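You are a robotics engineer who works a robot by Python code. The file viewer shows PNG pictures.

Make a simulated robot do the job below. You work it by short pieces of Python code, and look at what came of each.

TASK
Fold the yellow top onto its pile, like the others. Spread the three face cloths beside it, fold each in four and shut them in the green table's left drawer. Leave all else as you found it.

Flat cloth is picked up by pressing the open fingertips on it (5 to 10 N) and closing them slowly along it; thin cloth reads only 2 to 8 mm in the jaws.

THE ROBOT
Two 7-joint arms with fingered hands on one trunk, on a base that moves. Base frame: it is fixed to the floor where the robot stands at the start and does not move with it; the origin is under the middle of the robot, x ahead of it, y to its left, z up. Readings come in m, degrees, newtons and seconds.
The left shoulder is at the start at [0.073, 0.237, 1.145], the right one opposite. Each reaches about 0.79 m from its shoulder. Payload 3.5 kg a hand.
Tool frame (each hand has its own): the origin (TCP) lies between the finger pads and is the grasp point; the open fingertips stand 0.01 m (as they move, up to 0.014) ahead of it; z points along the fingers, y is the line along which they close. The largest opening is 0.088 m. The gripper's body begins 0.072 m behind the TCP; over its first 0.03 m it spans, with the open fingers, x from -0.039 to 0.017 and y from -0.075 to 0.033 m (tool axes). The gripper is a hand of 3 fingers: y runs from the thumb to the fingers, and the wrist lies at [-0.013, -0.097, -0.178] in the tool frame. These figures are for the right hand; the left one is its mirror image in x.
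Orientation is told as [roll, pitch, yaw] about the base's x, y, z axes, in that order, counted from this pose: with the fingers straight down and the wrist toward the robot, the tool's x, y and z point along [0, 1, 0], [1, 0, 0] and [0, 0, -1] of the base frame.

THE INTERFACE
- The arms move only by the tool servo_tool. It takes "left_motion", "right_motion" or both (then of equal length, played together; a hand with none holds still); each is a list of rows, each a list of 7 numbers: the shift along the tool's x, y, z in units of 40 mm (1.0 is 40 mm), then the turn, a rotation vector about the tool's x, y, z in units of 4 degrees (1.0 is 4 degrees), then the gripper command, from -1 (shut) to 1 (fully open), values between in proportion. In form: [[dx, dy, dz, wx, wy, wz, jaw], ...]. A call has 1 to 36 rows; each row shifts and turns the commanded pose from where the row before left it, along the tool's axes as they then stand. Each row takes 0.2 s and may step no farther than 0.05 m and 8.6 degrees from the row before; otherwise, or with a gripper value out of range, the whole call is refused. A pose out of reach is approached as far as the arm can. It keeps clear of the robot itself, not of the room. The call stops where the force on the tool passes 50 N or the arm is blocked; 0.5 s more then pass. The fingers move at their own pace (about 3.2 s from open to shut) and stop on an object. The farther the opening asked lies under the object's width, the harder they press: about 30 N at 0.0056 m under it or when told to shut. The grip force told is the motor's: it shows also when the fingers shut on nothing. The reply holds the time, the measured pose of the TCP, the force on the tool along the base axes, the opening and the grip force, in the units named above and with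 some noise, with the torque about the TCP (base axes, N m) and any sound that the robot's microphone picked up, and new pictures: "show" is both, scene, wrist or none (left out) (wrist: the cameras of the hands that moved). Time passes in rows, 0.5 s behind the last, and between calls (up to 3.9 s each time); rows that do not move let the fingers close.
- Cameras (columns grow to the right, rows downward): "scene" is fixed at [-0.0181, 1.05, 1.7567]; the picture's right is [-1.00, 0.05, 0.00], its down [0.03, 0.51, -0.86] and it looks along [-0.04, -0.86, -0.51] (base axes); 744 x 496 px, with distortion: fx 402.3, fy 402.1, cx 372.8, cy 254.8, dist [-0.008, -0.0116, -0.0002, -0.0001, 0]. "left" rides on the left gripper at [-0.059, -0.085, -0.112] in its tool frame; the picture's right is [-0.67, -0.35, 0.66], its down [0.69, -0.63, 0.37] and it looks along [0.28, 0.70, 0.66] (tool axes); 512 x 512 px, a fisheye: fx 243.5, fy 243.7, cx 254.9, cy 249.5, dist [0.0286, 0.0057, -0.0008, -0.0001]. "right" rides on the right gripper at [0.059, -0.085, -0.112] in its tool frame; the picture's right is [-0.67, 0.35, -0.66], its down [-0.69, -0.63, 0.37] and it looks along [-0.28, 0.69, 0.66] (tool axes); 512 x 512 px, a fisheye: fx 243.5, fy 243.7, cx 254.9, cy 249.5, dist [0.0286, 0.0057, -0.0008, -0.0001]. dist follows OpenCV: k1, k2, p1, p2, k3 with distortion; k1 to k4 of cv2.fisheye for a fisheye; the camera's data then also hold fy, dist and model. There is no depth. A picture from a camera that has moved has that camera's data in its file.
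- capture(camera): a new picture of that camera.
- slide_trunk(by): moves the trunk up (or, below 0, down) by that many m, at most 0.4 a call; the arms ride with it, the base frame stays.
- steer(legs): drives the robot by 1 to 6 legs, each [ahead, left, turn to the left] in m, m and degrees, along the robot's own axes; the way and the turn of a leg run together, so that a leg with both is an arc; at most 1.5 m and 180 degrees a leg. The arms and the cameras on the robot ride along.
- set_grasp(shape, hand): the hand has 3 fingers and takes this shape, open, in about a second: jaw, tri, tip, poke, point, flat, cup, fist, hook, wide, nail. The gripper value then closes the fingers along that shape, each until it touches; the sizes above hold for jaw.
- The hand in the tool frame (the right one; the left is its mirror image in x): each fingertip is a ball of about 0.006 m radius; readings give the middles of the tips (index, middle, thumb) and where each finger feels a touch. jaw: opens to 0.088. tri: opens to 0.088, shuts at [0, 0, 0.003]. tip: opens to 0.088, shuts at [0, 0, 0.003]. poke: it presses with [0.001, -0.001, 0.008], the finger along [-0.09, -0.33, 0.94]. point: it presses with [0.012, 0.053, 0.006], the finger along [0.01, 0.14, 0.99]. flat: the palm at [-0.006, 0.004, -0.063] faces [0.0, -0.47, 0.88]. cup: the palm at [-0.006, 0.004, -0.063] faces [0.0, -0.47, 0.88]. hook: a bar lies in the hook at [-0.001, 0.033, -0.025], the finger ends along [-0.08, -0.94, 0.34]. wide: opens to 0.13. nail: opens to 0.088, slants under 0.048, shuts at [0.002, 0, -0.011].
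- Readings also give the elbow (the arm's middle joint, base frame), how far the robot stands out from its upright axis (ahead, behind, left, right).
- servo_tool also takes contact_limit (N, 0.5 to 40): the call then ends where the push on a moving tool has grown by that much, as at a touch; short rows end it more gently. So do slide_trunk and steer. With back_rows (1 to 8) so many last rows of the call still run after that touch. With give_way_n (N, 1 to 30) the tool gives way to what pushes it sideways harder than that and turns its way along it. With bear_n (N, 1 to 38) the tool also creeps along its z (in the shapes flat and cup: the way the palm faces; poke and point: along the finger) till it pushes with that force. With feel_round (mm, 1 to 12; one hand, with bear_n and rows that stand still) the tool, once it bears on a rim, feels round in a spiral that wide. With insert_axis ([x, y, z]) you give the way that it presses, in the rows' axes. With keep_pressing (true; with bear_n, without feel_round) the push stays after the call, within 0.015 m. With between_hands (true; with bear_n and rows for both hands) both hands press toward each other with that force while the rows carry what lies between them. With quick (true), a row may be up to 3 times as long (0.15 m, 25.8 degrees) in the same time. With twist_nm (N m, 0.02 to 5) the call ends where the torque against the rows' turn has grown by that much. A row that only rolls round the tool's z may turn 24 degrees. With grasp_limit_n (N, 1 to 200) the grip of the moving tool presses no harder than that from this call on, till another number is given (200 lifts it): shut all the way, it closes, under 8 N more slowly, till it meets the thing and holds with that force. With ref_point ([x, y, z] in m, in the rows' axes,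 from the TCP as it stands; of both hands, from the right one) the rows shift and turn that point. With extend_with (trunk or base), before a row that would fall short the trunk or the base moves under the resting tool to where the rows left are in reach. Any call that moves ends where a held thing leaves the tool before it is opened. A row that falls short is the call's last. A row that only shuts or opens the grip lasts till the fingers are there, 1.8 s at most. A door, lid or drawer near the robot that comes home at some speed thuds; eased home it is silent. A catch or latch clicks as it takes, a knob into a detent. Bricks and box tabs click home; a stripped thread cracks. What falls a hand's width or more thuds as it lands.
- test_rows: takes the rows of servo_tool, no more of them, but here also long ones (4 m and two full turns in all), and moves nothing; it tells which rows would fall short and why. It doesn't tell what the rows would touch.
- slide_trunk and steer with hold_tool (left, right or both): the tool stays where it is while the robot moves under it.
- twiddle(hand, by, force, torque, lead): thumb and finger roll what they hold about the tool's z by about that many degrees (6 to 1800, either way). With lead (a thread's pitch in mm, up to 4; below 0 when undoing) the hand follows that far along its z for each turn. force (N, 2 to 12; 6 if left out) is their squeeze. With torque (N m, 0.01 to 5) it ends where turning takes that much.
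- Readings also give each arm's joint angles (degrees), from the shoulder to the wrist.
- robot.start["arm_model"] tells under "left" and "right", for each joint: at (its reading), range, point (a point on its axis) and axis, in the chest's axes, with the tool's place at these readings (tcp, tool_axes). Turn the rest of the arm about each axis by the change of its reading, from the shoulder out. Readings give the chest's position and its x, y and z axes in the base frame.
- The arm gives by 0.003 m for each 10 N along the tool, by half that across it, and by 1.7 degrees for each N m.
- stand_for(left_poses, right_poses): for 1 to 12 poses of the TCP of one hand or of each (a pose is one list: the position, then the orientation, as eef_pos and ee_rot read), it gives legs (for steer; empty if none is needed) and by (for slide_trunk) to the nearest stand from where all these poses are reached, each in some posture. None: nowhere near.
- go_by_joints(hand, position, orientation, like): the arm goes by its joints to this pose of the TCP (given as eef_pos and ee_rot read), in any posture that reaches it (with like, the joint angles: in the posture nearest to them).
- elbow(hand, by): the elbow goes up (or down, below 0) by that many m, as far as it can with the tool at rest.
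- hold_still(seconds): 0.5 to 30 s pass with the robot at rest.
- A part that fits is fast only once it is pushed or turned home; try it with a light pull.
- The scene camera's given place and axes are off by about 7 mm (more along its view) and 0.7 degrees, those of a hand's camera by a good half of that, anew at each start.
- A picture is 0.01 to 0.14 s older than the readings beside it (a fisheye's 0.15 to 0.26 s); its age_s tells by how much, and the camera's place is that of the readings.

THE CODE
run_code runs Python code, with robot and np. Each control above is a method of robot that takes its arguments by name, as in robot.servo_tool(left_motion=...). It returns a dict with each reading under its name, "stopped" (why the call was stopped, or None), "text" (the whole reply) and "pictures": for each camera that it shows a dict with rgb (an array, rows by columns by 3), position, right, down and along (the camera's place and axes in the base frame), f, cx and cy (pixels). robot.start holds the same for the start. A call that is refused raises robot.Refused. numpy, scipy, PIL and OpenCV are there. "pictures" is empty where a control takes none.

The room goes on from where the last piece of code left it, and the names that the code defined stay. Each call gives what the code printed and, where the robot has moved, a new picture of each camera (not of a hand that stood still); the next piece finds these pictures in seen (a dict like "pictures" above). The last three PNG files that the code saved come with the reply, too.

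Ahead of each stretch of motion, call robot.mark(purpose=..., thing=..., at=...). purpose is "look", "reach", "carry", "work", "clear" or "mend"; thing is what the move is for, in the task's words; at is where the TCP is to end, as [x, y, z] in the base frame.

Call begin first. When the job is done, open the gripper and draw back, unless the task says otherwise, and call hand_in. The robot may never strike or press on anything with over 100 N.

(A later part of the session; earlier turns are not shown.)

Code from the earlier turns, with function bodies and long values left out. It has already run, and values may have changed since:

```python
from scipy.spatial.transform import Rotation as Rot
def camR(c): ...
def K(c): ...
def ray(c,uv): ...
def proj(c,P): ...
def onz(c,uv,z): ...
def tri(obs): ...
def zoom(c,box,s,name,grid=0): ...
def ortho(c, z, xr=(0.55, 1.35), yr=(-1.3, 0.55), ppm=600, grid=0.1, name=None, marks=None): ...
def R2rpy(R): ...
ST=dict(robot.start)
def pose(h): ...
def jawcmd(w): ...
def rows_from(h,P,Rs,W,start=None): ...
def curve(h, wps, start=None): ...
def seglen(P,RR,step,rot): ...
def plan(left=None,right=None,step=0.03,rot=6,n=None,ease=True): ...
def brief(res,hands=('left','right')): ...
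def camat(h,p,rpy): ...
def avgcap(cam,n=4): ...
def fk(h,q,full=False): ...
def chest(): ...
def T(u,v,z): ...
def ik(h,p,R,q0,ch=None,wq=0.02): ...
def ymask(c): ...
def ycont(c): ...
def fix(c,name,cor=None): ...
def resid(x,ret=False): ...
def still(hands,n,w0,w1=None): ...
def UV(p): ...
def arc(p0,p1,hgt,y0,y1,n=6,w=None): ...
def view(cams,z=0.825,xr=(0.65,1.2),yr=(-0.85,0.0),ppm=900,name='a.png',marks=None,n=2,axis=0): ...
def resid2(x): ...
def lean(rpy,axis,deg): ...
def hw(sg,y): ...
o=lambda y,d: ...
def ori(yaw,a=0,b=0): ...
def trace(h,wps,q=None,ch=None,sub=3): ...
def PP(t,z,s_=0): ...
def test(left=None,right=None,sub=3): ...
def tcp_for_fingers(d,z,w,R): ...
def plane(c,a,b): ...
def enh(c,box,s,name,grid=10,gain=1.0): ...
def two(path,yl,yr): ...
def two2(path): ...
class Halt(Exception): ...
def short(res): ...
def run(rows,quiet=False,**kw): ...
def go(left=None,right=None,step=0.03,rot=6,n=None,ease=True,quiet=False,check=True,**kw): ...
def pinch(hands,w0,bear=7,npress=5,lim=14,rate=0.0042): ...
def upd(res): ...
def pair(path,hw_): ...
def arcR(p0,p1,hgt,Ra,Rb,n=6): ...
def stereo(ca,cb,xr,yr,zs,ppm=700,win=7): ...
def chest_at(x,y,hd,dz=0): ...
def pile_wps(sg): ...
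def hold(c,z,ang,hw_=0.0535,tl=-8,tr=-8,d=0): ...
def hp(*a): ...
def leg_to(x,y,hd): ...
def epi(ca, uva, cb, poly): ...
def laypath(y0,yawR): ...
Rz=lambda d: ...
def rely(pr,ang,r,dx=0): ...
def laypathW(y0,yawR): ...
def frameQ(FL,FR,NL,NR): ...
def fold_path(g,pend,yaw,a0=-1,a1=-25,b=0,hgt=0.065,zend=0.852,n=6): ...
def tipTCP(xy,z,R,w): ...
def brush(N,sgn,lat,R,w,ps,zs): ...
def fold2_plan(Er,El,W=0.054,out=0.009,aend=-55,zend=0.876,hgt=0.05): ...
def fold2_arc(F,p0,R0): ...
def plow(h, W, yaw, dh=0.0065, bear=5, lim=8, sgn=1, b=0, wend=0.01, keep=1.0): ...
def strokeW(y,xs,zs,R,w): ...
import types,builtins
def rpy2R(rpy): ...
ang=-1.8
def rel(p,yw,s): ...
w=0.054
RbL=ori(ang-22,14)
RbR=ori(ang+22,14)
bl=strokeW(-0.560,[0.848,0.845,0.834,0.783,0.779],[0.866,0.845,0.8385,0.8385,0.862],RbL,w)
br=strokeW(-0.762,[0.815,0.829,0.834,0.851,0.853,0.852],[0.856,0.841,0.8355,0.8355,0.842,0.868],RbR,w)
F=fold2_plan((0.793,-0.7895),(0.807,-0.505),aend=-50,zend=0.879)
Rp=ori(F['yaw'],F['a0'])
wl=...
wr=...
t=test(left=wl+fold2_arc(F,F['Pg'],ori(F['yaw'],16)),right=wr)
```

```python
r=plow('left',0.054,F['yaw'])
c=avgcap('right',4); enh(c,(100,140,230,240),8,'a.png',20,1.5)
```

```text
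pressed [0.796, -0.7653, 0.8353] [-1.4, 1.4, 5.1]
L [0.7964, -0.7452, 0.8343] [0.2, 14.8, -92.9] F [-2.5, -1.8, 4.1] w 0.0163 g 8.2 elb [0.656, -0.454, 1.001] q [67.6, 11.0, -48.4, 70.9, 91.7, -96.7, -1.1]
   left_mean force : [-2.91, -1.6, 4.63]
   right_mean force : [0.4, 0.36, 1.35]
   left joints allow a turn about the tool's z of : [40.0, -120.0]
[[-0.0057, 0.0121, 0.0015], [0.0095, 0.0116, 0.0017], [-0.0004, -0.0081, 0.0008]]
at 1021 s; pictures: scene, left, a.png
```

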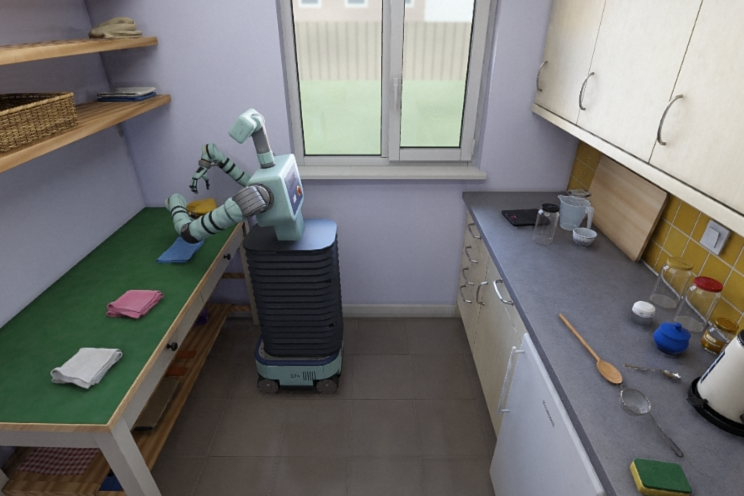

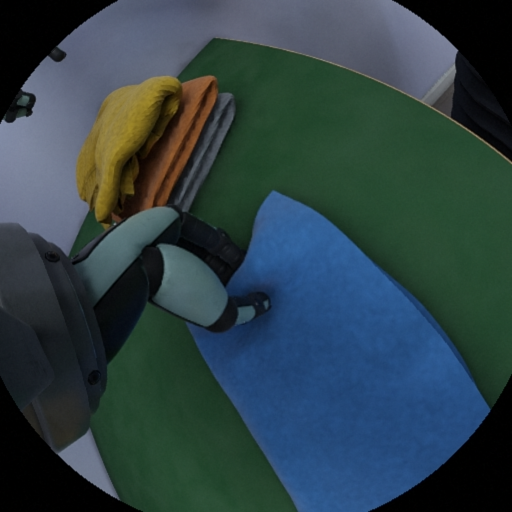

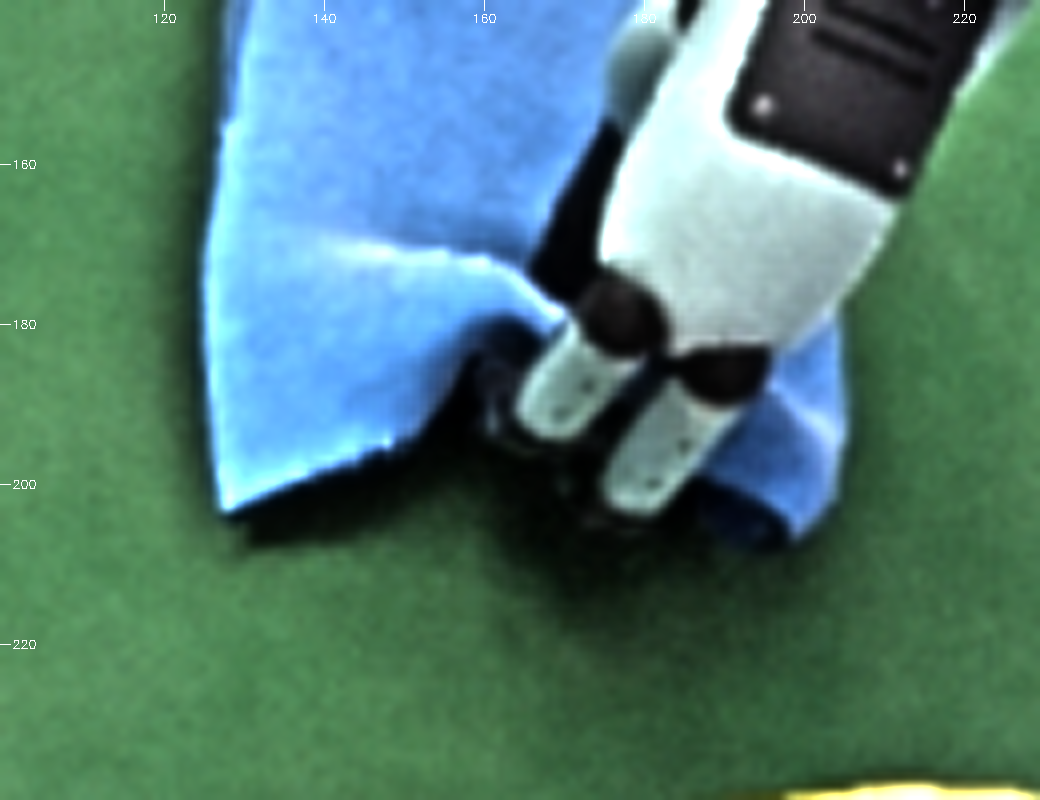

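```python
p,R=pose('left')
robot.mark(purpose="work",thing="blue face cloth, second fold",at=[float(x) for x in F['Pe']])
r=go(left=[(p+[0,0,0.004],R,0)]+fold2_arc(F,p+[0,0,0.003],R),step=0.014)
cs=view(['scene','right'],z=0.832,xr=(0.68,0.95),yr=(-0.76,-0.44),ppm=1800,axis=1,name='b.png')
c=avgcap('right',4); enh(c,(115,70,235,170),8,'a.png',20,1.4)
```

```text
L [0.8049, -0.5531, 0.8775] [0.1, -50.1, -92.8] F [1.2, -0.8, 2.6] w 0.0116 g 7.9 elb [0.541, -0.307, 0.905] q [32.2, 26.8, -6.5, 77.2, 143.9, -97.0, -52.1]
   left joints allow a turn about the tool's z of : [50.0, -170.0]
at 1026 s; pictures: scene, left, b.png, a.png
```

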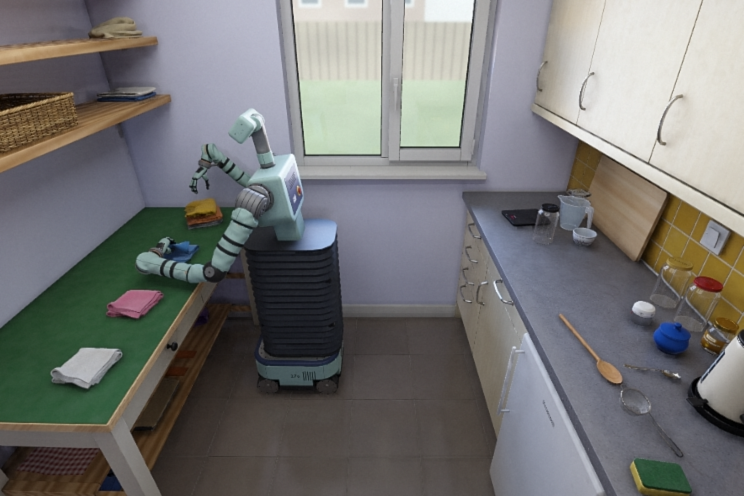

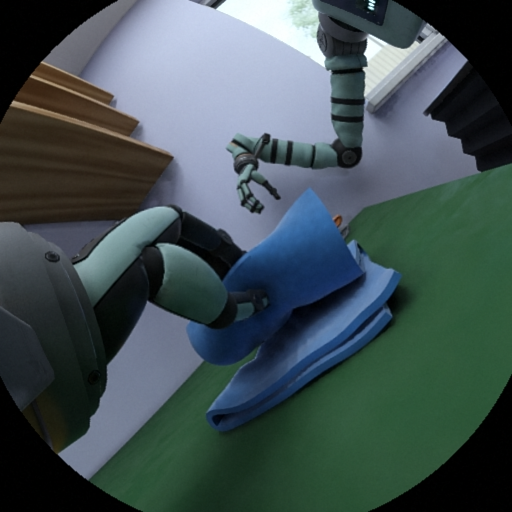

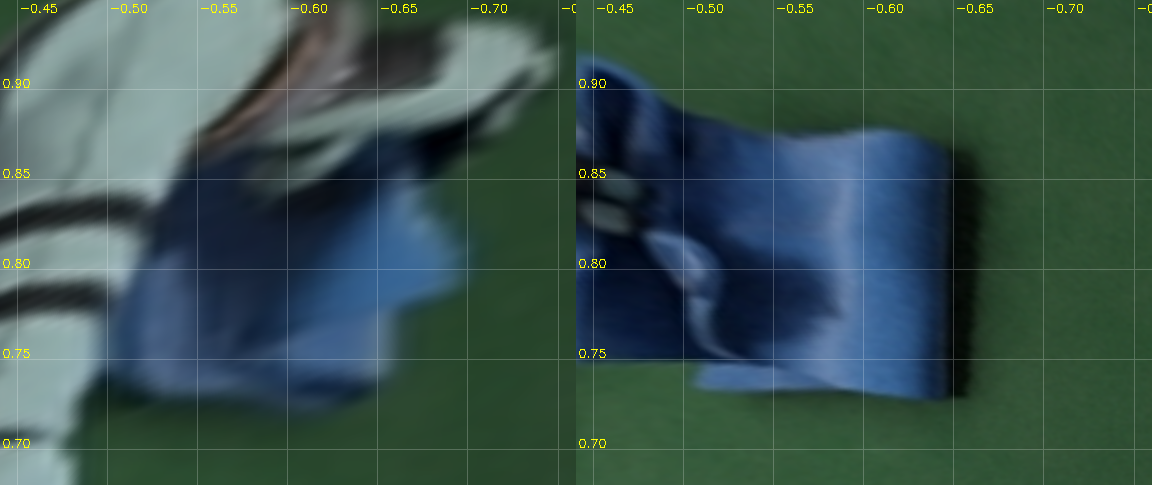

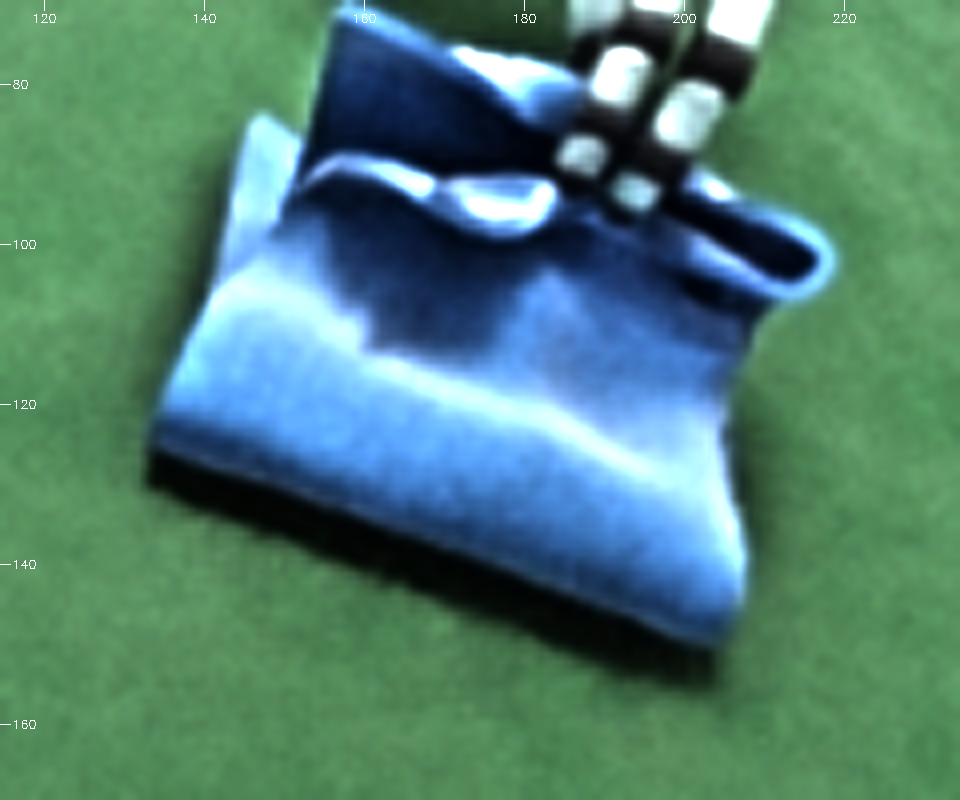

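```python
p,R=pose('left'); d3=np.r_[F['d'],0]; yw=F['yaw']
r=go(left=[(p+d3*0.006+[0,0,0.0],ori(yw,-51),0.0),(p+d3*0.011+[0,0,.004],ori(yw,-45),0.026),(p+d3*0.020+[0,0,.008],ori(yw,-28),0.046),(p+d3*0.024+[0,0,.012],ori(yw,-10),0.054)],n=10)
cs=view(['left','right'],z=0.836,xr=(0.68,0.95),yr=(-0.72,-0.43),ppm=1900,axis=1,name='b.png')
c=avgcap('right',4); enh(c,(115,60,235,170),8,'a.png',20,1.4)
```

```text
L [0.8062, -0.5307, 0.8888] [-0.3, -10.3, -92.9] F [-1.9, 1.8, 1.3] w 0.0537 g 0.1 elb [0.586, -0.259, 0.975] q [43.8, 42.2, -22.4, 93.5, 121.1, -96.3, -24.1]
   left joints allow a turn about the tool's z of : [210.0, -130.0]
at 1029 s; pictures: scene, left, b.png, a.png
```

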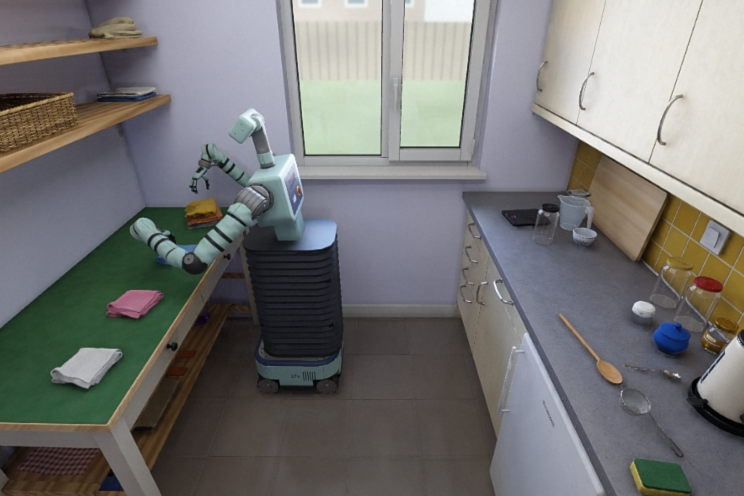

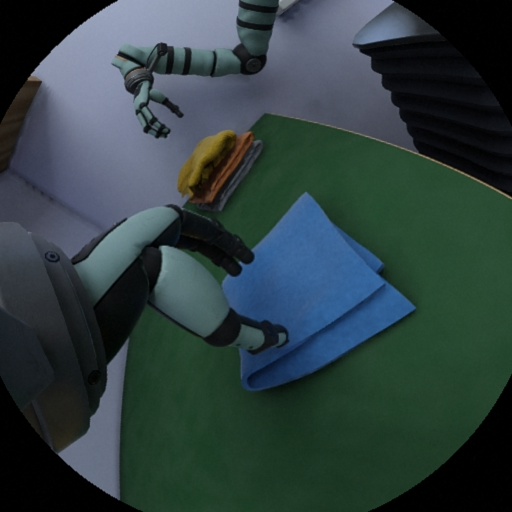

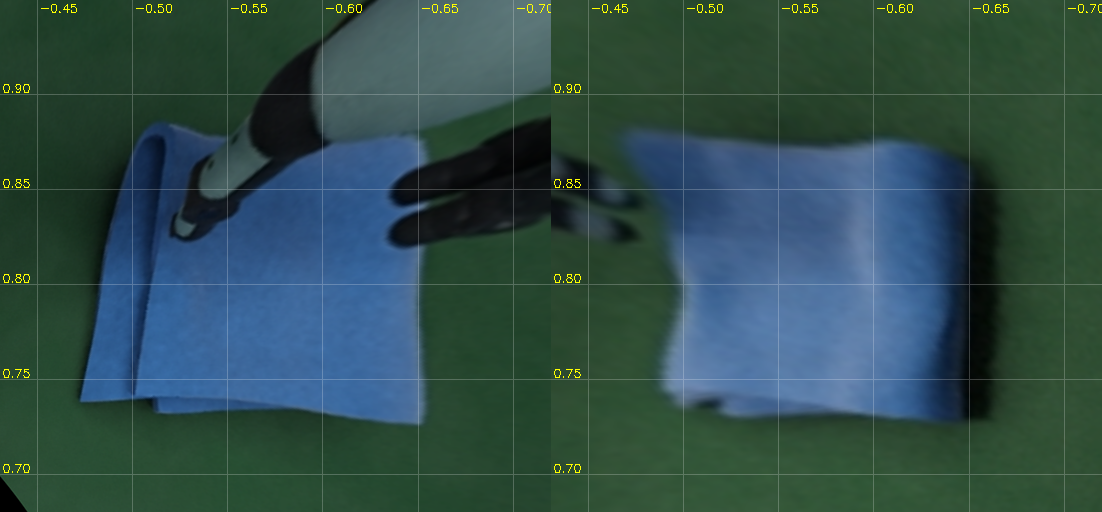

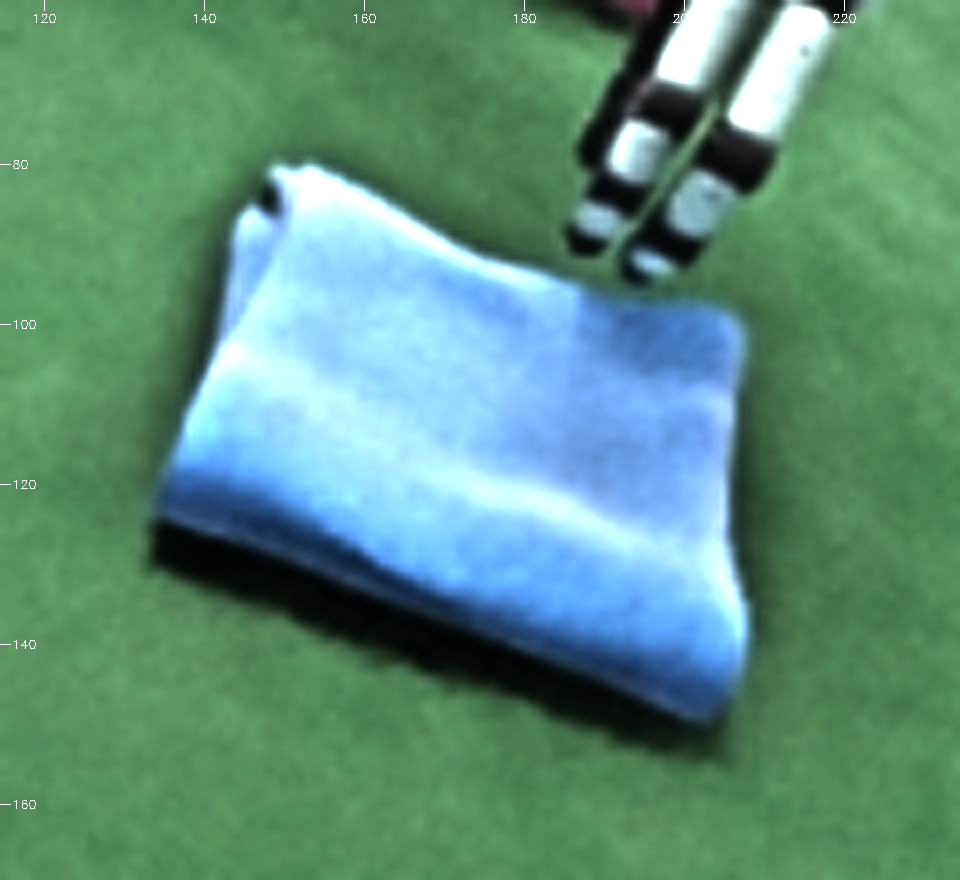

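```python
c=fix(avgcap('scene',12),'scene'); enh(c,(100,290,230,450),7,'a.png',20,1.3); enh(c,(155,330,195,365),24,'b.png',10,1.4)
am=robot.start['arm_model']
for j in am['left']['joints'] if isinstance(am['left'],dict) and 'joints' in am['left'] else am['left']: print(j)
print(ST['chest position'],ST['robot x, y, heading'])
print([ (k,v) for k,v in ST.items() if 'stand' in k])
```

```text
at
range
point
axis
slides
tcp
tool_axes
[0.3259, -0.6505, 1.1439] [0.309, -0.6478, -3.0]
[('stands out', [0.56, 0.26, 0.48, 0.48])]
at 1029 s; pictures: a.png, b.png
```

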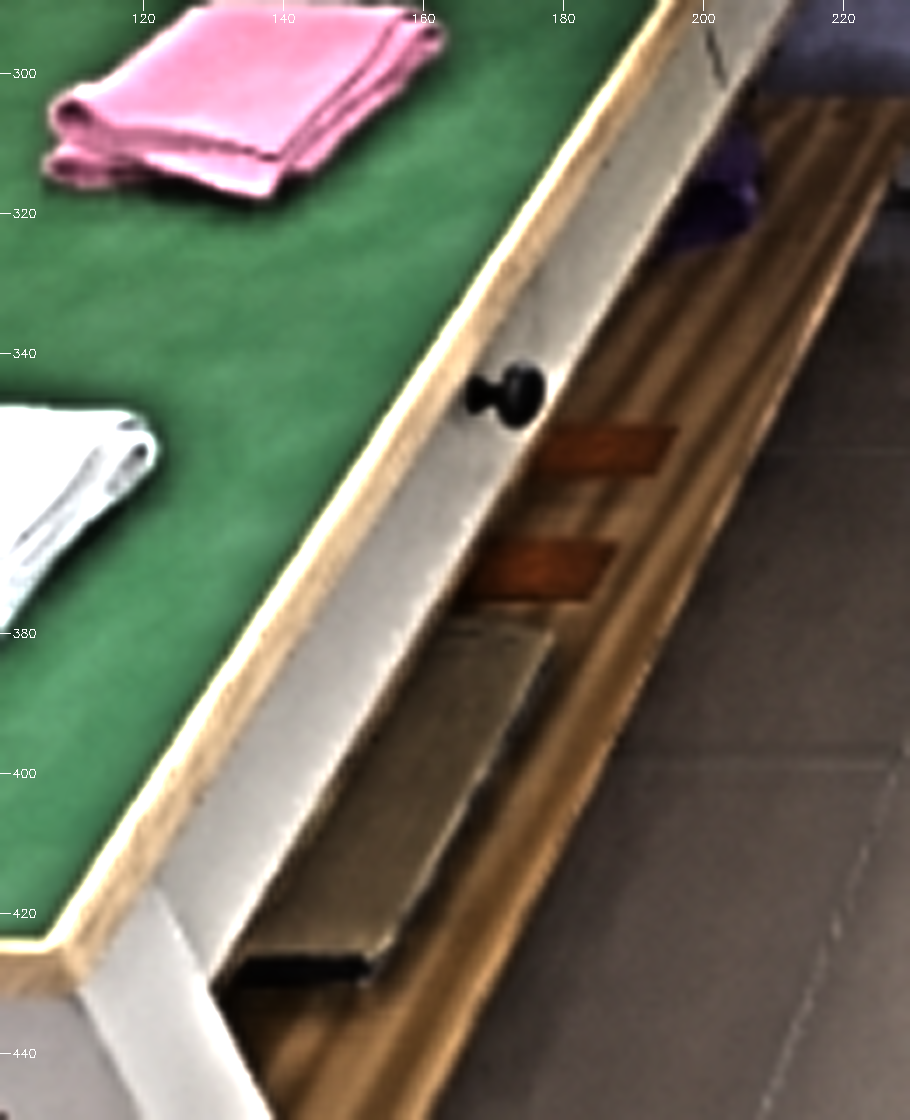

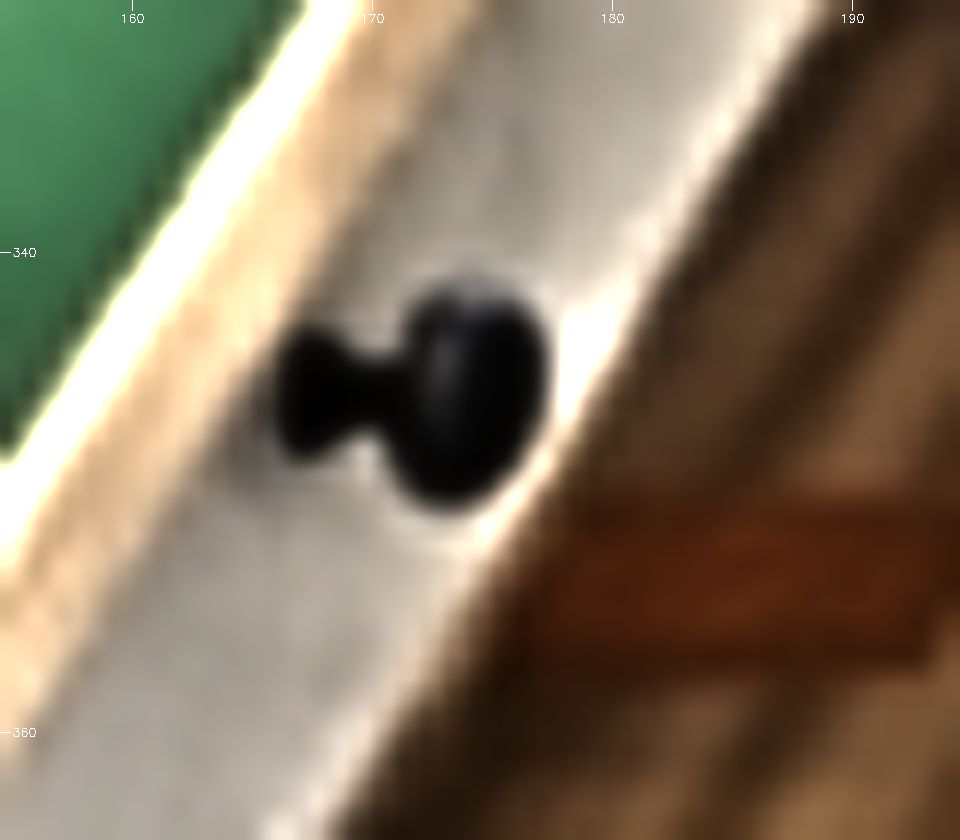

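```python
th=np.radians(-3.0); U=np.array([np.cos(th),np.sin(th),0]); V=np.array([-np.sin(th),np.cos(th),0]); KB=np.array([0.694,-0.0735,0.72])
def onplane(c,uv,off=0):
    d=ray(c,uv)[0]; o=np.array(c['position']); s=((KB+U*off-o)@U)/(d@U); return o+s*d
for name,uv in [('gap R top',(200.5,293)),('gap R bot',(203,302)),('left top',(122,417)),('left bot',(129.5,430.5)),('bot mid',(177.3,350)),('under top',(166,343.5)),('knob base',(167.3,345.8))]:
    p=onplane(c,uv); print(name,p.round(4),'v',round((p-KB)@V,4))
for uv in [(106.5,424),(160,341.5),(193,290)]:
    p=onz(c,uv,0.822)[0]; print('edge',p.round(4),round((p-KB)@U,4),round((p-KB)@V,4))
print(onplane(c,(166,343.5),-0.04), onplane(c,(111,431.5),-0.04))
for h in ('left','right'): print(h,am[h]['range'],am[h]['at'])
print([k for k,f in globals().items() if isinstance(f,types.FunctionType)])
```

```text
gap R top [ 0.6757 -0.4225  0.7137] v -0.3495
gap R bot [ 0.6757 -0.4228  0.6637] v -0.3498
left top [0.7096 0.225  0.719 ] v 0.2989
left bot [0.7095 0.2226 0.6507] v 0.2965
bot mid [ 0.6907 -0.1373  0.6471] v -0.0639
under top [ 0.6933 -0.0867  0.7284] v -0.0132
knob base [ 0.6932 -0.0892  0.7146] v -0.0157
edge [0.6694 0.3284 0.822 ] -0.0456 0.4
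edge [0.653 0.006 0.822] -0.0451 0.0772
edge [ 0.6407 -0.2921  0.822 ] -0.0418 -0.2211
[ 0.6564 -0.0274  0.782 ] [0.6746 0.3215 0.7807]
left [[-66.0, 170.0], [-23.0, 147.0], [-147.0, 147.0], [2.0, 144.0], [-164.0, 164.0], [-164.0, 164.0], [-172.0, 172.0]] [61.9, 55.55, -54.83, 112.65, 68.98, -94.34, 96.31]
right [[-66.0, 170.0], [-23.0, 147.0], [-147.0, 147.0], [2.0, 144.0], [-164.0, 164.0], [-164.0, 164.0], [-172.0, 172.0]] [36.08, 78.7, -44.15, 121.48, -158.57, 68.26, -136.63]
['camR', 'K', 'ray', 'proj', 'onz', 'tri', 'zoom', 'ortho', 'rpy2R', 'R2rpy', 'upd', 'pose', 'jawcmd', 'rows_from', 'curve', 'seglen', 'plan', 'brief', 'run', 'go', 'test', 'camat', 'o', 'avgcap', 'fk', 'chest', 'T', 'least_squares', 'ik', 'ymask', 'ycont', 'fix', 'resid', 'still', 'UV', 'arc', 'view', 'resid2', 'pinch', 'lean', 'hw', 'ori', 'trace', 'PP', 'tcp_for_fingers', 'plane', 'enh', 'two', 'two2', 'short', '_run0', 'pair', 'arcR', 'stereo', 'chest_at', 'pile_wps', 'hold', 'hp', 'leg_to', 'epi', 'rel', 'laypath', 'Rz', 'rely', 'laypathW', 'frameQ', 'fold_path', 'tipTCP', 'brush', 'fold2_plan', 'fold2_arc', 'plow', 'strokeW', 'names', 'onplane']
at 1029 s; pictures: none, as the robot has not moved
```

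```python
def knobR(phi,psi=0):
    z=np.cos(np.radians(phi))*U-np.sin(np.radians(phi))*np.array([0,0,1.]); y=-V; M=np.c_[np.cross(y,z),y,z]
    return Rot.from_euler('z',psi,degrees=True).as_matrix()@M
print(R2rpy(knobR(20)))
KN=np.array([0.680,-0.080,0.718])
qL=np.array(ST['left_joints']) if 'left_joints' in ST else None
print([k for k in ST])
```

```text
[ 70.   0. -93.]
['stopped', 'text', 'clock', 'left_eef_pos', 'left_ee_rot', 'left_ft_force', 'left_ft_torque', 'left_width', 'left_finger_force', 'left_shape', 'left_fingertips', 'left_joint angles', 'left_elbow', 'right_eef_pos', 'right_ee_rot', 'right_ft_force', 'right_ft_torque', 'right_width', 'right_finger_force', 'right_shape', 'right_fingertips', 'right_joint angles', 'right_elbow', 'trunk travel left (down, up)', 'robot x, y, heading', 'stands out', 'chest position', 'chest axes', 'pictures', 'arm_model']
at 1029 s; pictures: none, as the robot has not moved
```

```python
qL=np.array(ST['left_joint angles']); qR=np.array(ST['right_joint angles'])
def ev(bx,by,hd=-3,dz=0):
    ch=chest_at(bx,by,hd,dz); print('stand',bx,by,dz)
    L=[('knob',KN,knobR(20)),('half',KN-U*0.13,knobR(20)),('pulled',KN-U*0.26,knobR(20)),
       ('white',[0.825,0.075,0.838],ori(-95,10)),('pink',[0.822,-0.245,0.838],ori(-95,10)),('layW',[0.555,0.06,0.69],ori(-93,10)),('layP',[0.545,-0.12,0.69],ori(-93,10))]
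    q=qL
    for n,p,R in L:
        q1,e,el=ik('left',p,R,q,ch); print('  L',n,round(e,4),q1.round(0),el.round(2))
    for n,p,R in [('blue',[0.80,-0.625,0.838],ori(85,-10)),('layB',[0.535,-0.26,0.69],ori(87,10))]:
        q1,e,el=ik('right',p,R,qR,ch); print('  R',n,round(e,4),q1.round(0),el.round(2))
ev(0.235,-0.29); ev(0.235,-0.29,dz=-0.08)
print(ST['trunk travel left (down, up)'])
```

```text
stand 0.235 -0.29 0
  L knob 0.0 [  -9.   13.    3.  100.  100.  -49. -147.] [0.24 0.02 0.85]
  L half 0.0 [ -30.    2.    9.  112.  108.  -63. -156.] [ 0.13 -0.04  0.89]
  L pulled 0.0 [ -47.  -13.   21.  114.  122.  -90. -164.] [ 0.08 -0.12  0.94]
  L white 0.0 [  59.   46.  -19.   40.  116. -118.  -58.] [0.56 0.09 1.04]
  L pink 0.0 [ 67.  22. -37.  55. 103. -99. -30.] [ 0.59 -0.04  1.02]
  L layW 0.0 [ -3.  55. -10. 102. 103. -86. -57.] [0.3  0.19 0.96]
  L layP 0.0 [ 10.  45. -34. 115.  81. -83. -26.] [0.35 0.14 0.91]
  R blue 0.0 [  58.   30.   14.   38.  106. -129.  -50.] [ 0.53 -0.65  1.  ]
  R layB 0.0 [ 21.   7. -47. 100.  58. -96.  -6.] [ 0.36 -0.55  0.85]
stand 0.235 -0.29 -0.08
  L knob 0.0 [ -10.   30.   -5.  116.   88.  -35. -123.] [0.24 0.1  0.8 ]
  L half 0.0 [ -35.   20.    1.  129.  102.  -44. -144.] [0.11 0.05 0.84]
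  L pulled 0.0 [ -56.   -9.   16.  131.  122.  -83. -156.] [ 0.04 -0.11  0.9 ]
  L white 0.0 [  64.   53.  -27.   48.  130. -125.  -47.] [0.56 0.12 1.  ]
  L pink 0.0 [  74.   28.  -39.   61.  113. -106.  -20.] [ 0.61 -0.02  0.98]
  L layW 0.0 [ -5.  66.  -5. 113. 112. -87. -48.] [0.31 0.22 0.93]
  L layP 0.0 [ 17.  55. -34. 128.  90. -87. -12.] [0.39 0.17 0.88]
  R blue 0.0 [  59.   40.   -3.   49.  129. -129.  -36.] [ 0.53 -0.69  0.95]
  R layB 0.0 [  32.   13.  -51.  112.   71. -107.   15.] [ 0.42 -0.57  0.79]
[-0.221, 0.234]
at 1029 s; pictures: none, as the robot has not moved
```

```python
def knobR2(phi,psi,rho):
    M=Rot.from_rotvec(U*np.radians(rho)).as_matrix()@knobR(0)
    # tilt about the jaw axis
    return M@Rot.from_euler('y',phi,degrees=True).as_matrix()@Rot.from_euler('x',psi,degrees=True).as_matrix()
print(knobR2(20,0,0).round(2),knobR2(-20,0,0).round(2), knobR2(0,0,45).round(2))
ch=chest_at(0.235,-0.29,-3); rg=np.array(am['left']['range'])
for rho in (-90,-60,-45,-30,0,30,45):
  for phi in (-30,-15,0,15,30):
    R=knobR2(phi,0,rho); q=np.array([0,40,-20,100,90,-70,-60.]); out=[]
    for s in (0,0.13,0.26):
        q,e,el=ik('left',KN-U*s,R,q,ch); out.append((round(e,3),int(np.minimum(q-rg[:,0],rg[:,1]-q).min()),el.round(2).tolist()))
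    wr_=KN-U*0.26+R@np.array([0.013,-0.097,-0.178]); cam=KN-U*0.26+R@np.array([-0.059,-0.085,-0.112])
    print(rho,phi,out[0],out[2],q.round(0),'wrist',wr_.round(2),'cam',cam.round(2))
```

```text
[[-0.34 -0.05  0.94]
 [ 0.02 -1.   -0.05]
 [ 0.94  0.    0.34]] [[ 0.34 -0.05  0.94]
 [-0.02 -1.   -0.05]
 [ 0.94  0.   -0.34]] [[-0.04 -0.04  1.  ]
 [-0.71 -0.71 -0.05]
 [ 0.71 -0.71  0.  ]]
-90 -30 (np.float64(0.0), 10, [0.4, -0.07, 0.85]) (np.float64(1.235), 0, [0.41, 0.19, 1.0]) [  32.   64. -124.   50.  164. -160.  -83.] wrist [0.28 0.04 0.62] cam [ 0.29 -0.05  0.63]
-90 -15 (np.float64(0.0), 8, [0.38, -0.12, 0.85]) (np.float64(0.6), 0, [0.13, 0.04, 0.91]) [ -31.   18.    2.   55.  164. -149.  -96.] wrist [0.26 0.   0.62] cam [ 0.3  -0.09  0.63]
-90 0 (np.float64(0.0), 1, [0.38, -0.15, 0.86]) (np.float64(0.535), 0, [0.11, -0.04, 0.9]) [ -34.    2.   14.   57.  164. -147. -101.] wrist [ 0.24 -0.04  0.62] cam [ 0.31 -0.12  0.63]
-90 15 (np.float64(0.046), 0, [0.4, -0.16, 0.87]) (np.float64(1.001), 0, [0.13, 0.08, 0.92]) [ -32.   29.  -26.   43.  164. -161. -110.] wrist [ 0.24 -0.09  0.62] cam [ 0.32 -0.15  0.63]
-90 30 (np.float64(0.03), 0, [0.43, -0.17, 0.89]) (np.float64(0.916), 0, [0.1, -0.01, 0.91]) [ -37.   10.  -11.   44.  164. -159. -114.] wrist [ 0.26 -0.14  0.62] cam [ 0.35 -0.17  0.63]
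-60 -30 (np.float64(0.0), 18, [0.33, -0.06, 0.84]) (np.float64(0.035), 0, [0.13, -0.07, 0.88]) [ -29.   -6.   27.   83.  164. -125. -111.] wrist [0.28 0.08 0.68] cam [ 0.3  -0.01  0.65]
-60 -15 (np.float64(0.0), 11, [0.33, -0.1, 0.84]) (np.float64(0.09), 0, [0.14, -0.1, 0.88]) [ -29.  -12.   32.   78.  164. -131. -118.] wrist [0.26 0.04 0.66] cam [ 0.3  -0.04  0.63]
-60 0 (np.float64(0.0), 5, [0.35, -0.13, 0.85]) (np.float64(0.191), 0, [0.15, -0.11, 0.88]) [ -28.  -14.   31.   71.  164. -136. -127.] wrist [0.25 0.   0.64] cam [ 0.31 -0.07  0.61]
-60 15 (np.float64(0.0), 3, [0.38, -0.14, 0.86]) (np.float64(0.587), 0, [0.4, -0.2, 0.89]) [  42.  -23. -147.   40.  164. -164.  -74.] wrist [ 0.25 -0.04  0.62] cam [ 0.33 -0.09  0.6 ]
-60 30 (np.float64(0.0), 3, [0.42, -0.11, 0.86]) (np.float64(0.873), 0, [0.36, -0.15, 0.86]) [  22.  -11.  -76.    2.  164. -164.  146.] wrist [ 0.26 -0.08  0.6 ] cam [ 0.35 -0.11  0.59]
-45 -30 (np.float64(0.0), 22, [0.3, -0.05, 0.84]) (np.float64(0.0), 9, [0.11, -0.07, 0.9]) [ -35.   -5.   24.   93.  155. -113. -124.] wrist [0.28 0.08 0.72] cam [0.3  0.   0.66]
-45 -15 (np.float64(0.0), 13, [0.31, -0.09, 0.84]) (np.float64(0.0), 0, [0.12, -0.1, 0.9]) [ -33.  -11.   28.   87.  163. -120. -134.] wrist [0.26 0.05 0.69] cam [ 0.3  -0.02  0.64]
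-45 0 (np.float64(0.0), 6, [0.33, -0.12, 0.85]) (np.float64(0.089), 0, [0.14, -0.12, 0.89]) [ -29.  -16.   34.   78.  164. -131. -139.] wrist [0.25 0.02 0.66] cam [ 0.31 -0.04  0.62]
-45 15 (np.float64(0.0), 4, [0.38, -0.14, 0.86]) (np.float64(0.327), 0, [0.13, -0.07, 0.89]) [ -30.   -4.   19.   62.  164. -143. -153.] wrist [ 0.25 -0.01  0.63] cam [ 0.33 -0.06  0.6 ]
-45 30 (np.float64(0.0), 7, [0.42, -0.09, 0.86]) (np.float64(0.865), 0, [0.35, -0.17, 0.86]) [  21.  -15.  -88.    2.  164. -164.  122.] wrist [ 0.26 -0.04  0.59] cam [ 0.35 -0.08  0.58]
-30 -30 (np.float64(0.0), 26, [0.28, -0.02, 0.84]) (np.float64(0.0), 16, [0.1, -0.08, 0.91]) [ -39.   -6.   23.  103.  141. -104. -134.] wrist [0.28 0.08 0.76] cam [0.3  0.02 0.68]
-30 -15 (np.float64(0.0), 15, [0.28, -0.08, 0.84]) (np.float64(0.0), 9, [0.11, -0.11, 0.9]) [ -36.  -13.   29.   95.  151. -114. -144.] wrist [0.26 0.06 0.72] cam [ 0.3  -0.    0.65]
-30 0 (np.float64(0.0), 7, [0.32, -0.12, 0.84]) (np.float64(0.0), 0, [0.14, -0.13, 0.89]) [ -31.  -17.   34.   85.  164. -126. -152.] wrist [0.25 0.03 0.68] cam [ 0.31 -0.02  0.62]
-30 15 (np.float64(0.0), 4, [0.37, -0.13, 0.85]) (np.float64(0.145), 0, [0.15, -0.11, 0.88]) [ -28.  -13.   30.   71.  164. -137. -162.] wrist [0.25 0.01 0.64] cam [ 0.33 -0.03  0.6 ]
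-30 30 (np.float64(0.0), 7, [0.41, -0.1, 0.86]) (np.float64(0.775), 0, [0.32, -0.18, 0.86]) [  20.  -19. -131.   13.  164. -164.   10.] wrist [ 0.26 -0.01  0.6 ] cam [ 0.35 -0.04  0.58]
0 -30 (np.float64(0.0), 40, [0.27, 0.1, 0.88]) (np.float64(0.0), 15, [0.05, -0.08, 0.96]) [ -50.   -3.   12.  120.  112.  -75. -155.] wrist [0.28 0.04 0.82] cam [0.3  0.03 0.72]
0 -15 (np.float64(0.0), 16, [0.24, -0.02, 0.84]) (np.float64(0.0), 4, [0.1, -0.14, 0.93]) [ -43.  -18.   27.  110.  127.  -99. -166.] wrist [0.26 0.04 0.78] cam [0.3  0.02 0.69]
0 0 (np.float64(0.001), 0, [0.28, -0.12, 0.84]) (np.float64(0.001), 0, [0.13, -0.16, 0.91]) [ -34.  -23.   39.   99.  141. -119. -172.] wrist [0.25 0.04 0.73] cam [0.31 0.02 0.66]
0 15 (np.float64(0.003), 0, [0.39, -0.16, 0.87]) (np.float64(0.0), 0, [0.17, -0.15, 0.88]) [ -24.  -23.   48.   86.  158. -140. -172.] wrist [0.25 0.04 0.68] cam [0.33 0.02 0.63]
0 30 (np.float64(0.0), 0, [0.43, -0.12, 0.87]) (np.float64(0.12), 0, [0.17, -0.11, 0.87]) [ -21.  -15.   43.   71.  164. -153. -172.] wrist [0.27 0.04 0.64] cam [0.36 0.02 0.61]
30 -30 (np.float64(0.0), 30, [0.29, 0.11, 0.89]) (np.float64(0.0), 13, [0.07, 0.11, 1.01]) [-49.  38. -26. 131. -11. -16. -74.] wrist [ 0.27 -0.02  0.85] cam [0.3  0.01 0.76]
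30 -15 (np.float64(0.0), 35, [0.28, 0.12, 0.89]) (np.float64(0.0), 15, [0.07, 0.1, 1.01]) [-50.  36. -23. 122.  -8.   9. -99.] wrist [ 0.25 -0.    0.82] cam [0.3  0.03 0.74]
30 0 (np.float64(0.0), 43, [0.29, 0.14, 0.91]) (np.float64(0.0), 19, [0.08, 0.11, 1.0]) [ -46.   38.  -25.  111.  -12.   31. -113.] wrist [0.25 0.02 0.78] cam [0.31 0.04 0.71]
30 15 (np.float64(0.0), 47, [0.33, 0.15, 0.92]) (np.float64(0.0), 25, [0.1, 0.11, 0.97]) [ -41.   37.  -25.  100.  -23.   52. -123.] wrist [0.25 0.04 0.74] cam [0.33 0.05 0.69]
30 30 (np.float64(0.0), 42, [0.35, 0.14, 0.91]) (np.float64(0.0), 31, [0.12, 0.1, 0.94]) [ -35.   33.  -21.   88.  -39.   73. -130.] wrist [0.27 0.06 0.7 ] cam [0.36 0.06 0.67]
45 -30 (np.float64(0.0), 29, [0.31, 0.11, 0.88]) (np.float64(0.0), 11, [0.12, 0.15, 0.99]) [-38.  47. -43. 133. -36. -46. -41.] wrist [ 0.27 -0.06  0.86] cam [ 0.3  -0.    0.78]
45 -15 (np.float64(0.0), 32, [0.28, 0.11, 0.89]) (np.float64(0.0), 13, [0.05, 0.07, 1.01]) [-53.  29. -23. 125. -37.  -4. -82.] wrist [ 0.25 -0.03  0.83] cam [0.3  0.02 0.76]
45 0 (np.float64(0.0), 39, [0.28, 0.13, 0.9]) (np.float64(0.0), 15, [0.06, 0.07, 1.0]) [ -51.   30.  -19.  116.  -29.   19. -107.] wrist [0.25 0.   0.8 ] cam [0.31 0.04 0.74]
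45 15 (np.float64(0.0), 48, [0.3, 0.15, 0.92]) (np.float64(0.0), 20, [0.08, 0.09, 0.99]) [ -46.   33.  -19.  107.  -32.   38. -120.] wrist [0.25 0.03 0.76] cam [0.33 0.06 0.72]
45 30 (np.float64(0.0), 40, [0.34, 0.16, 0.93]) (np.float64(0.0), 26, [0.1, 0.1, 0.96]) [ -40.   34.  -18.   97.  -41.   57. -129.] wrist [0.27 0.07 0.73] cam [0.36 0.07 0.7 ]
at 1029 s; pictures: none, as the robot has not moved
```

```python
cur=np.r_[ST['robot x, y, heading'][:2],0]
for st in ((0.235,-0.29),(0.18,-0.29),(0.18,-0.33)):
    sh=cur-np.r_[st,0]
    p0,_=pose('left')
    wps=[(p0+[-0.1,0.03,0.06],ori(-93,0),0.054),(KN-U*0.13+[0,0,0.13]+sh,knobR(55),0.054),(KN-U*0.06+[0,0,0.02]+sh,knobR(30),0.054),(KN+sh,knobR(30),0.054),(KN-U*0.13+sh,knobR(30),0.02),(KN-U*0.27+sh,knobR(30),0.02)]
    print(st); t=test(left=wps,sub=6)
```

```text
(0.235, -0.29)
36 rows: ['left hand would fall short: row 10, 11, 12 (row 10: joint 4 at its end (1 is at the shoulder); short by 0.006 m and 1.0 degrees; another posture of the arm reaches the last pose; with extend_with the robot looks for a place from which the rows are in reach)']
(0.18, -0.29)
36 rows: ['every row is in reach']
(0.18, -0.33)
36 rows: ['every row is in reach']
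at 1029 s; pictures: scene
```

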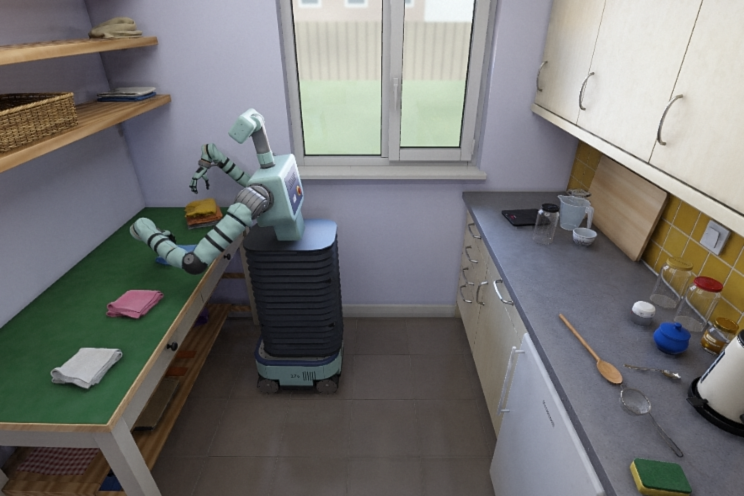

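```python
st=(0.215,-0.29); sh=cur-np.r_[st,0]
p0,_=pose('left')
pre=[(p0+[-0.02,0.012,0.04],ori(-93,-3),0.054),(np.array([0.605,-0.085,0.89])+sh,knobR(52),0.056)]
wps=pre+[(np.array([0.60,-0.08,0.80])+sh,knobR(38),0.056),(KN-U*0.055+[0,0,0.012]+sh,knobR(30),0.056),(KN+sh,knobR(30),0.054),(KN-U*0.28+sh,knobR(30),0.02)]
t=test(left=wps,sub=6)
if t['ok']:
    robot.mark(purpose="clear",thing="blue face cloth",at=[float(x) for x in pre[-1][0]])
    r=go(left=pre,step=0.03,rot=7)
    robot.mark(purpose="reach",thing="left drawer of the green table",at=[0.605,-0.085,0.89])
    res=robot.steer(legs=[leg_to(0.215,-0.29,-3)]); upd(res); print(res['stopped'],ST['robot x, y, heading'],pose('left')[0],pose('right')[0])
```

```text
36 rows: ['every row is in reach']
L [0.6991, -0.4417, 0.8908] [38.3, 0.3, -92.8] F [-1.4, 0.9, 1.3] w 0.0561 g 0.0 elb [0.38, -0.2, 0.923] q [-0.6, 44.4, 3.8, 139.6, 88.5, -81.0, -44.8]
   left joints allow a turn about the tool's z of : [200.0, -40.0]
None [0.2139, -0.2865, -3.2] [ 0.6049 -0.0816  0.8906] [ 0.6854 -0.5929  0.9988]
at 1035 s; pictures: scene, right, left
```

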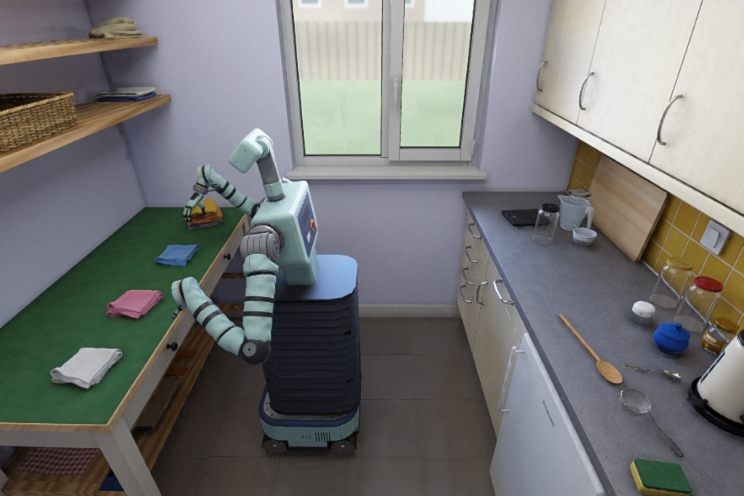

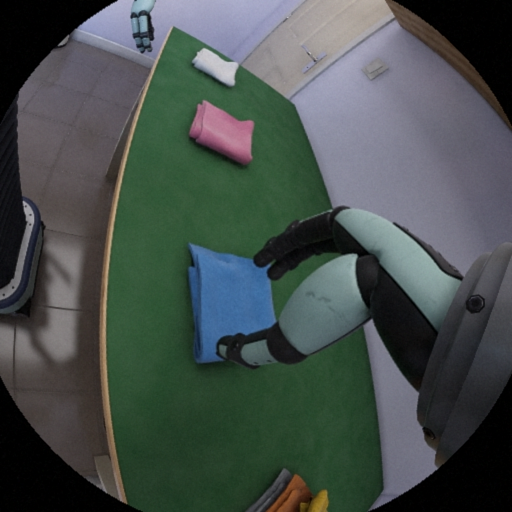

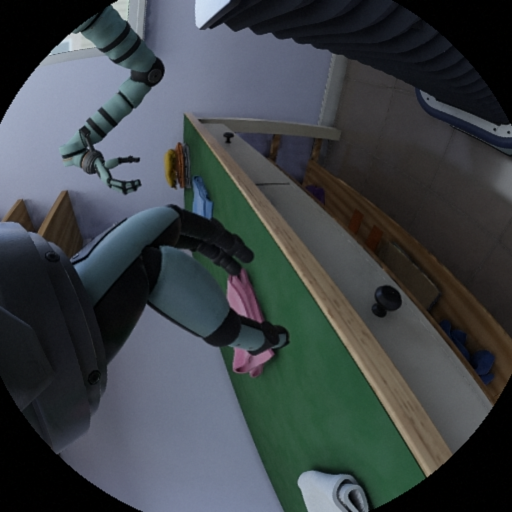

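```python
cl1=fix(avgcap('left',6),'left'); cs1=fix(avgcap('scene',8),'scene')
enh(cl1,(355,270,420,335),14,'a.png',10,1.6); enh(cl1,(200,110,320,230),8,'b.png',20,1.4)
print(cl1['position'])
```

```text
[0.4881 0.0185 0.9421]
at 1035 s; pictures: a.png, b.png
```

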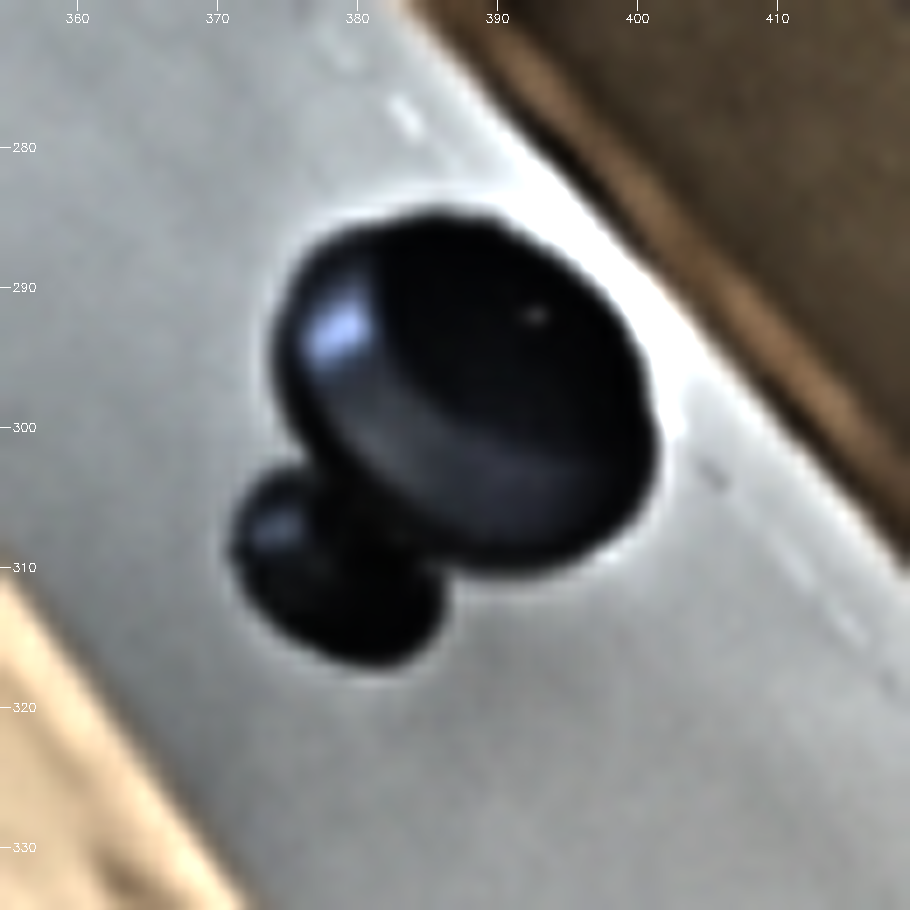

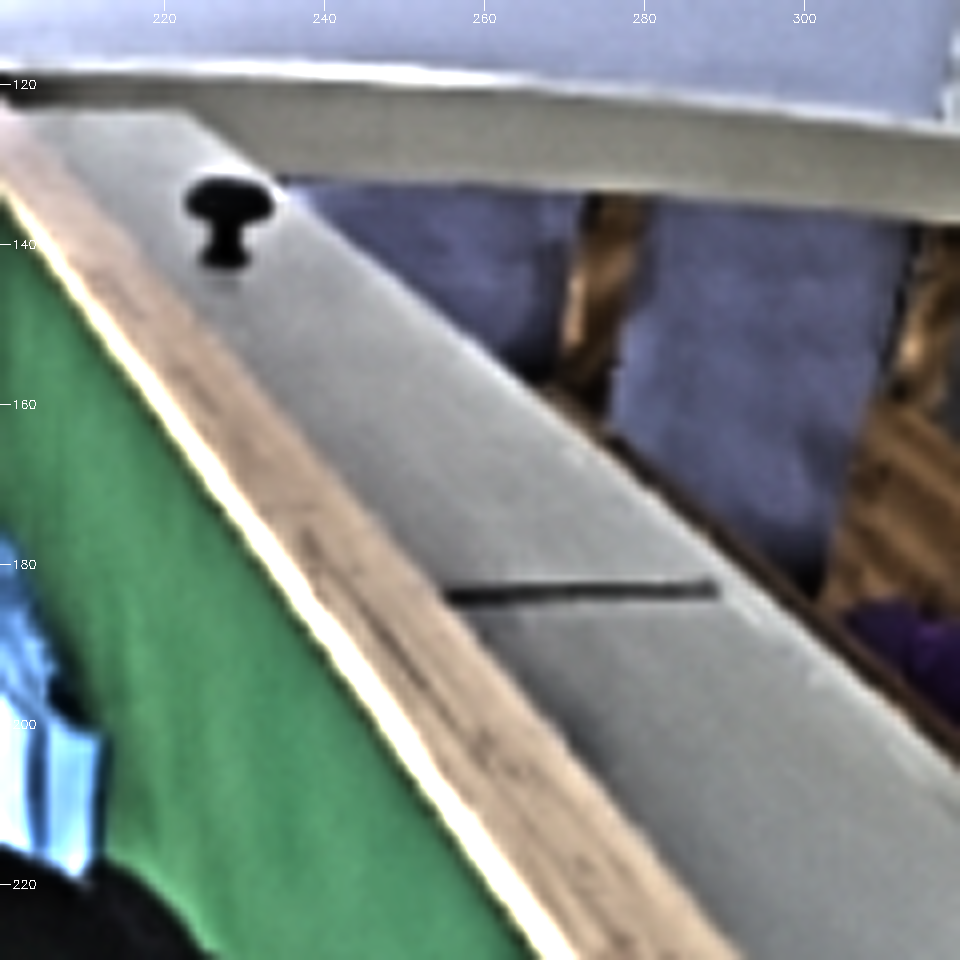

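```python
print(tri([(cl1,(387.8,297.5)),(cs1,(174.1,346))]))
print(tri([(cl1,(378.6,310)),(cs1,(167.3,345.8))]))
print(tri([(cl1,(289,183.3)),(cs1,(203,302))]))
for uv in [(378.6,310),(289,183.3),(256,184.3),(227.5,142)]: print(uv,onplane(cl1,uv).round(4))
print(onplane(cl1,(387.8,297.5),-0.024))
```

```text
(array([ 0.6595, -0.0735,  0.7271]), array([0.0003, 0.0003]))
(array([ 0.6844, -0.0757,  0.7264]), array([0.0006, 0.0006]))
(array([ 0.6596, -0.3875,  0.69  ]), array([0.0005, 0.0005]))
(378.6, 310) [ 0.6937 -0.0802  0.7153]
(289, 183.3) [ 0.6756 -0.4242  0.6674]
(256, 184.3) [ 0.6756 -0.4246  0.7468]
(227.5, 142) [ 0.6582 -0.7559  0.7188]
[ 0.6697 -0.0789  0.715 ]
at 1035 s; pictures: none, as the robot has not moved
```

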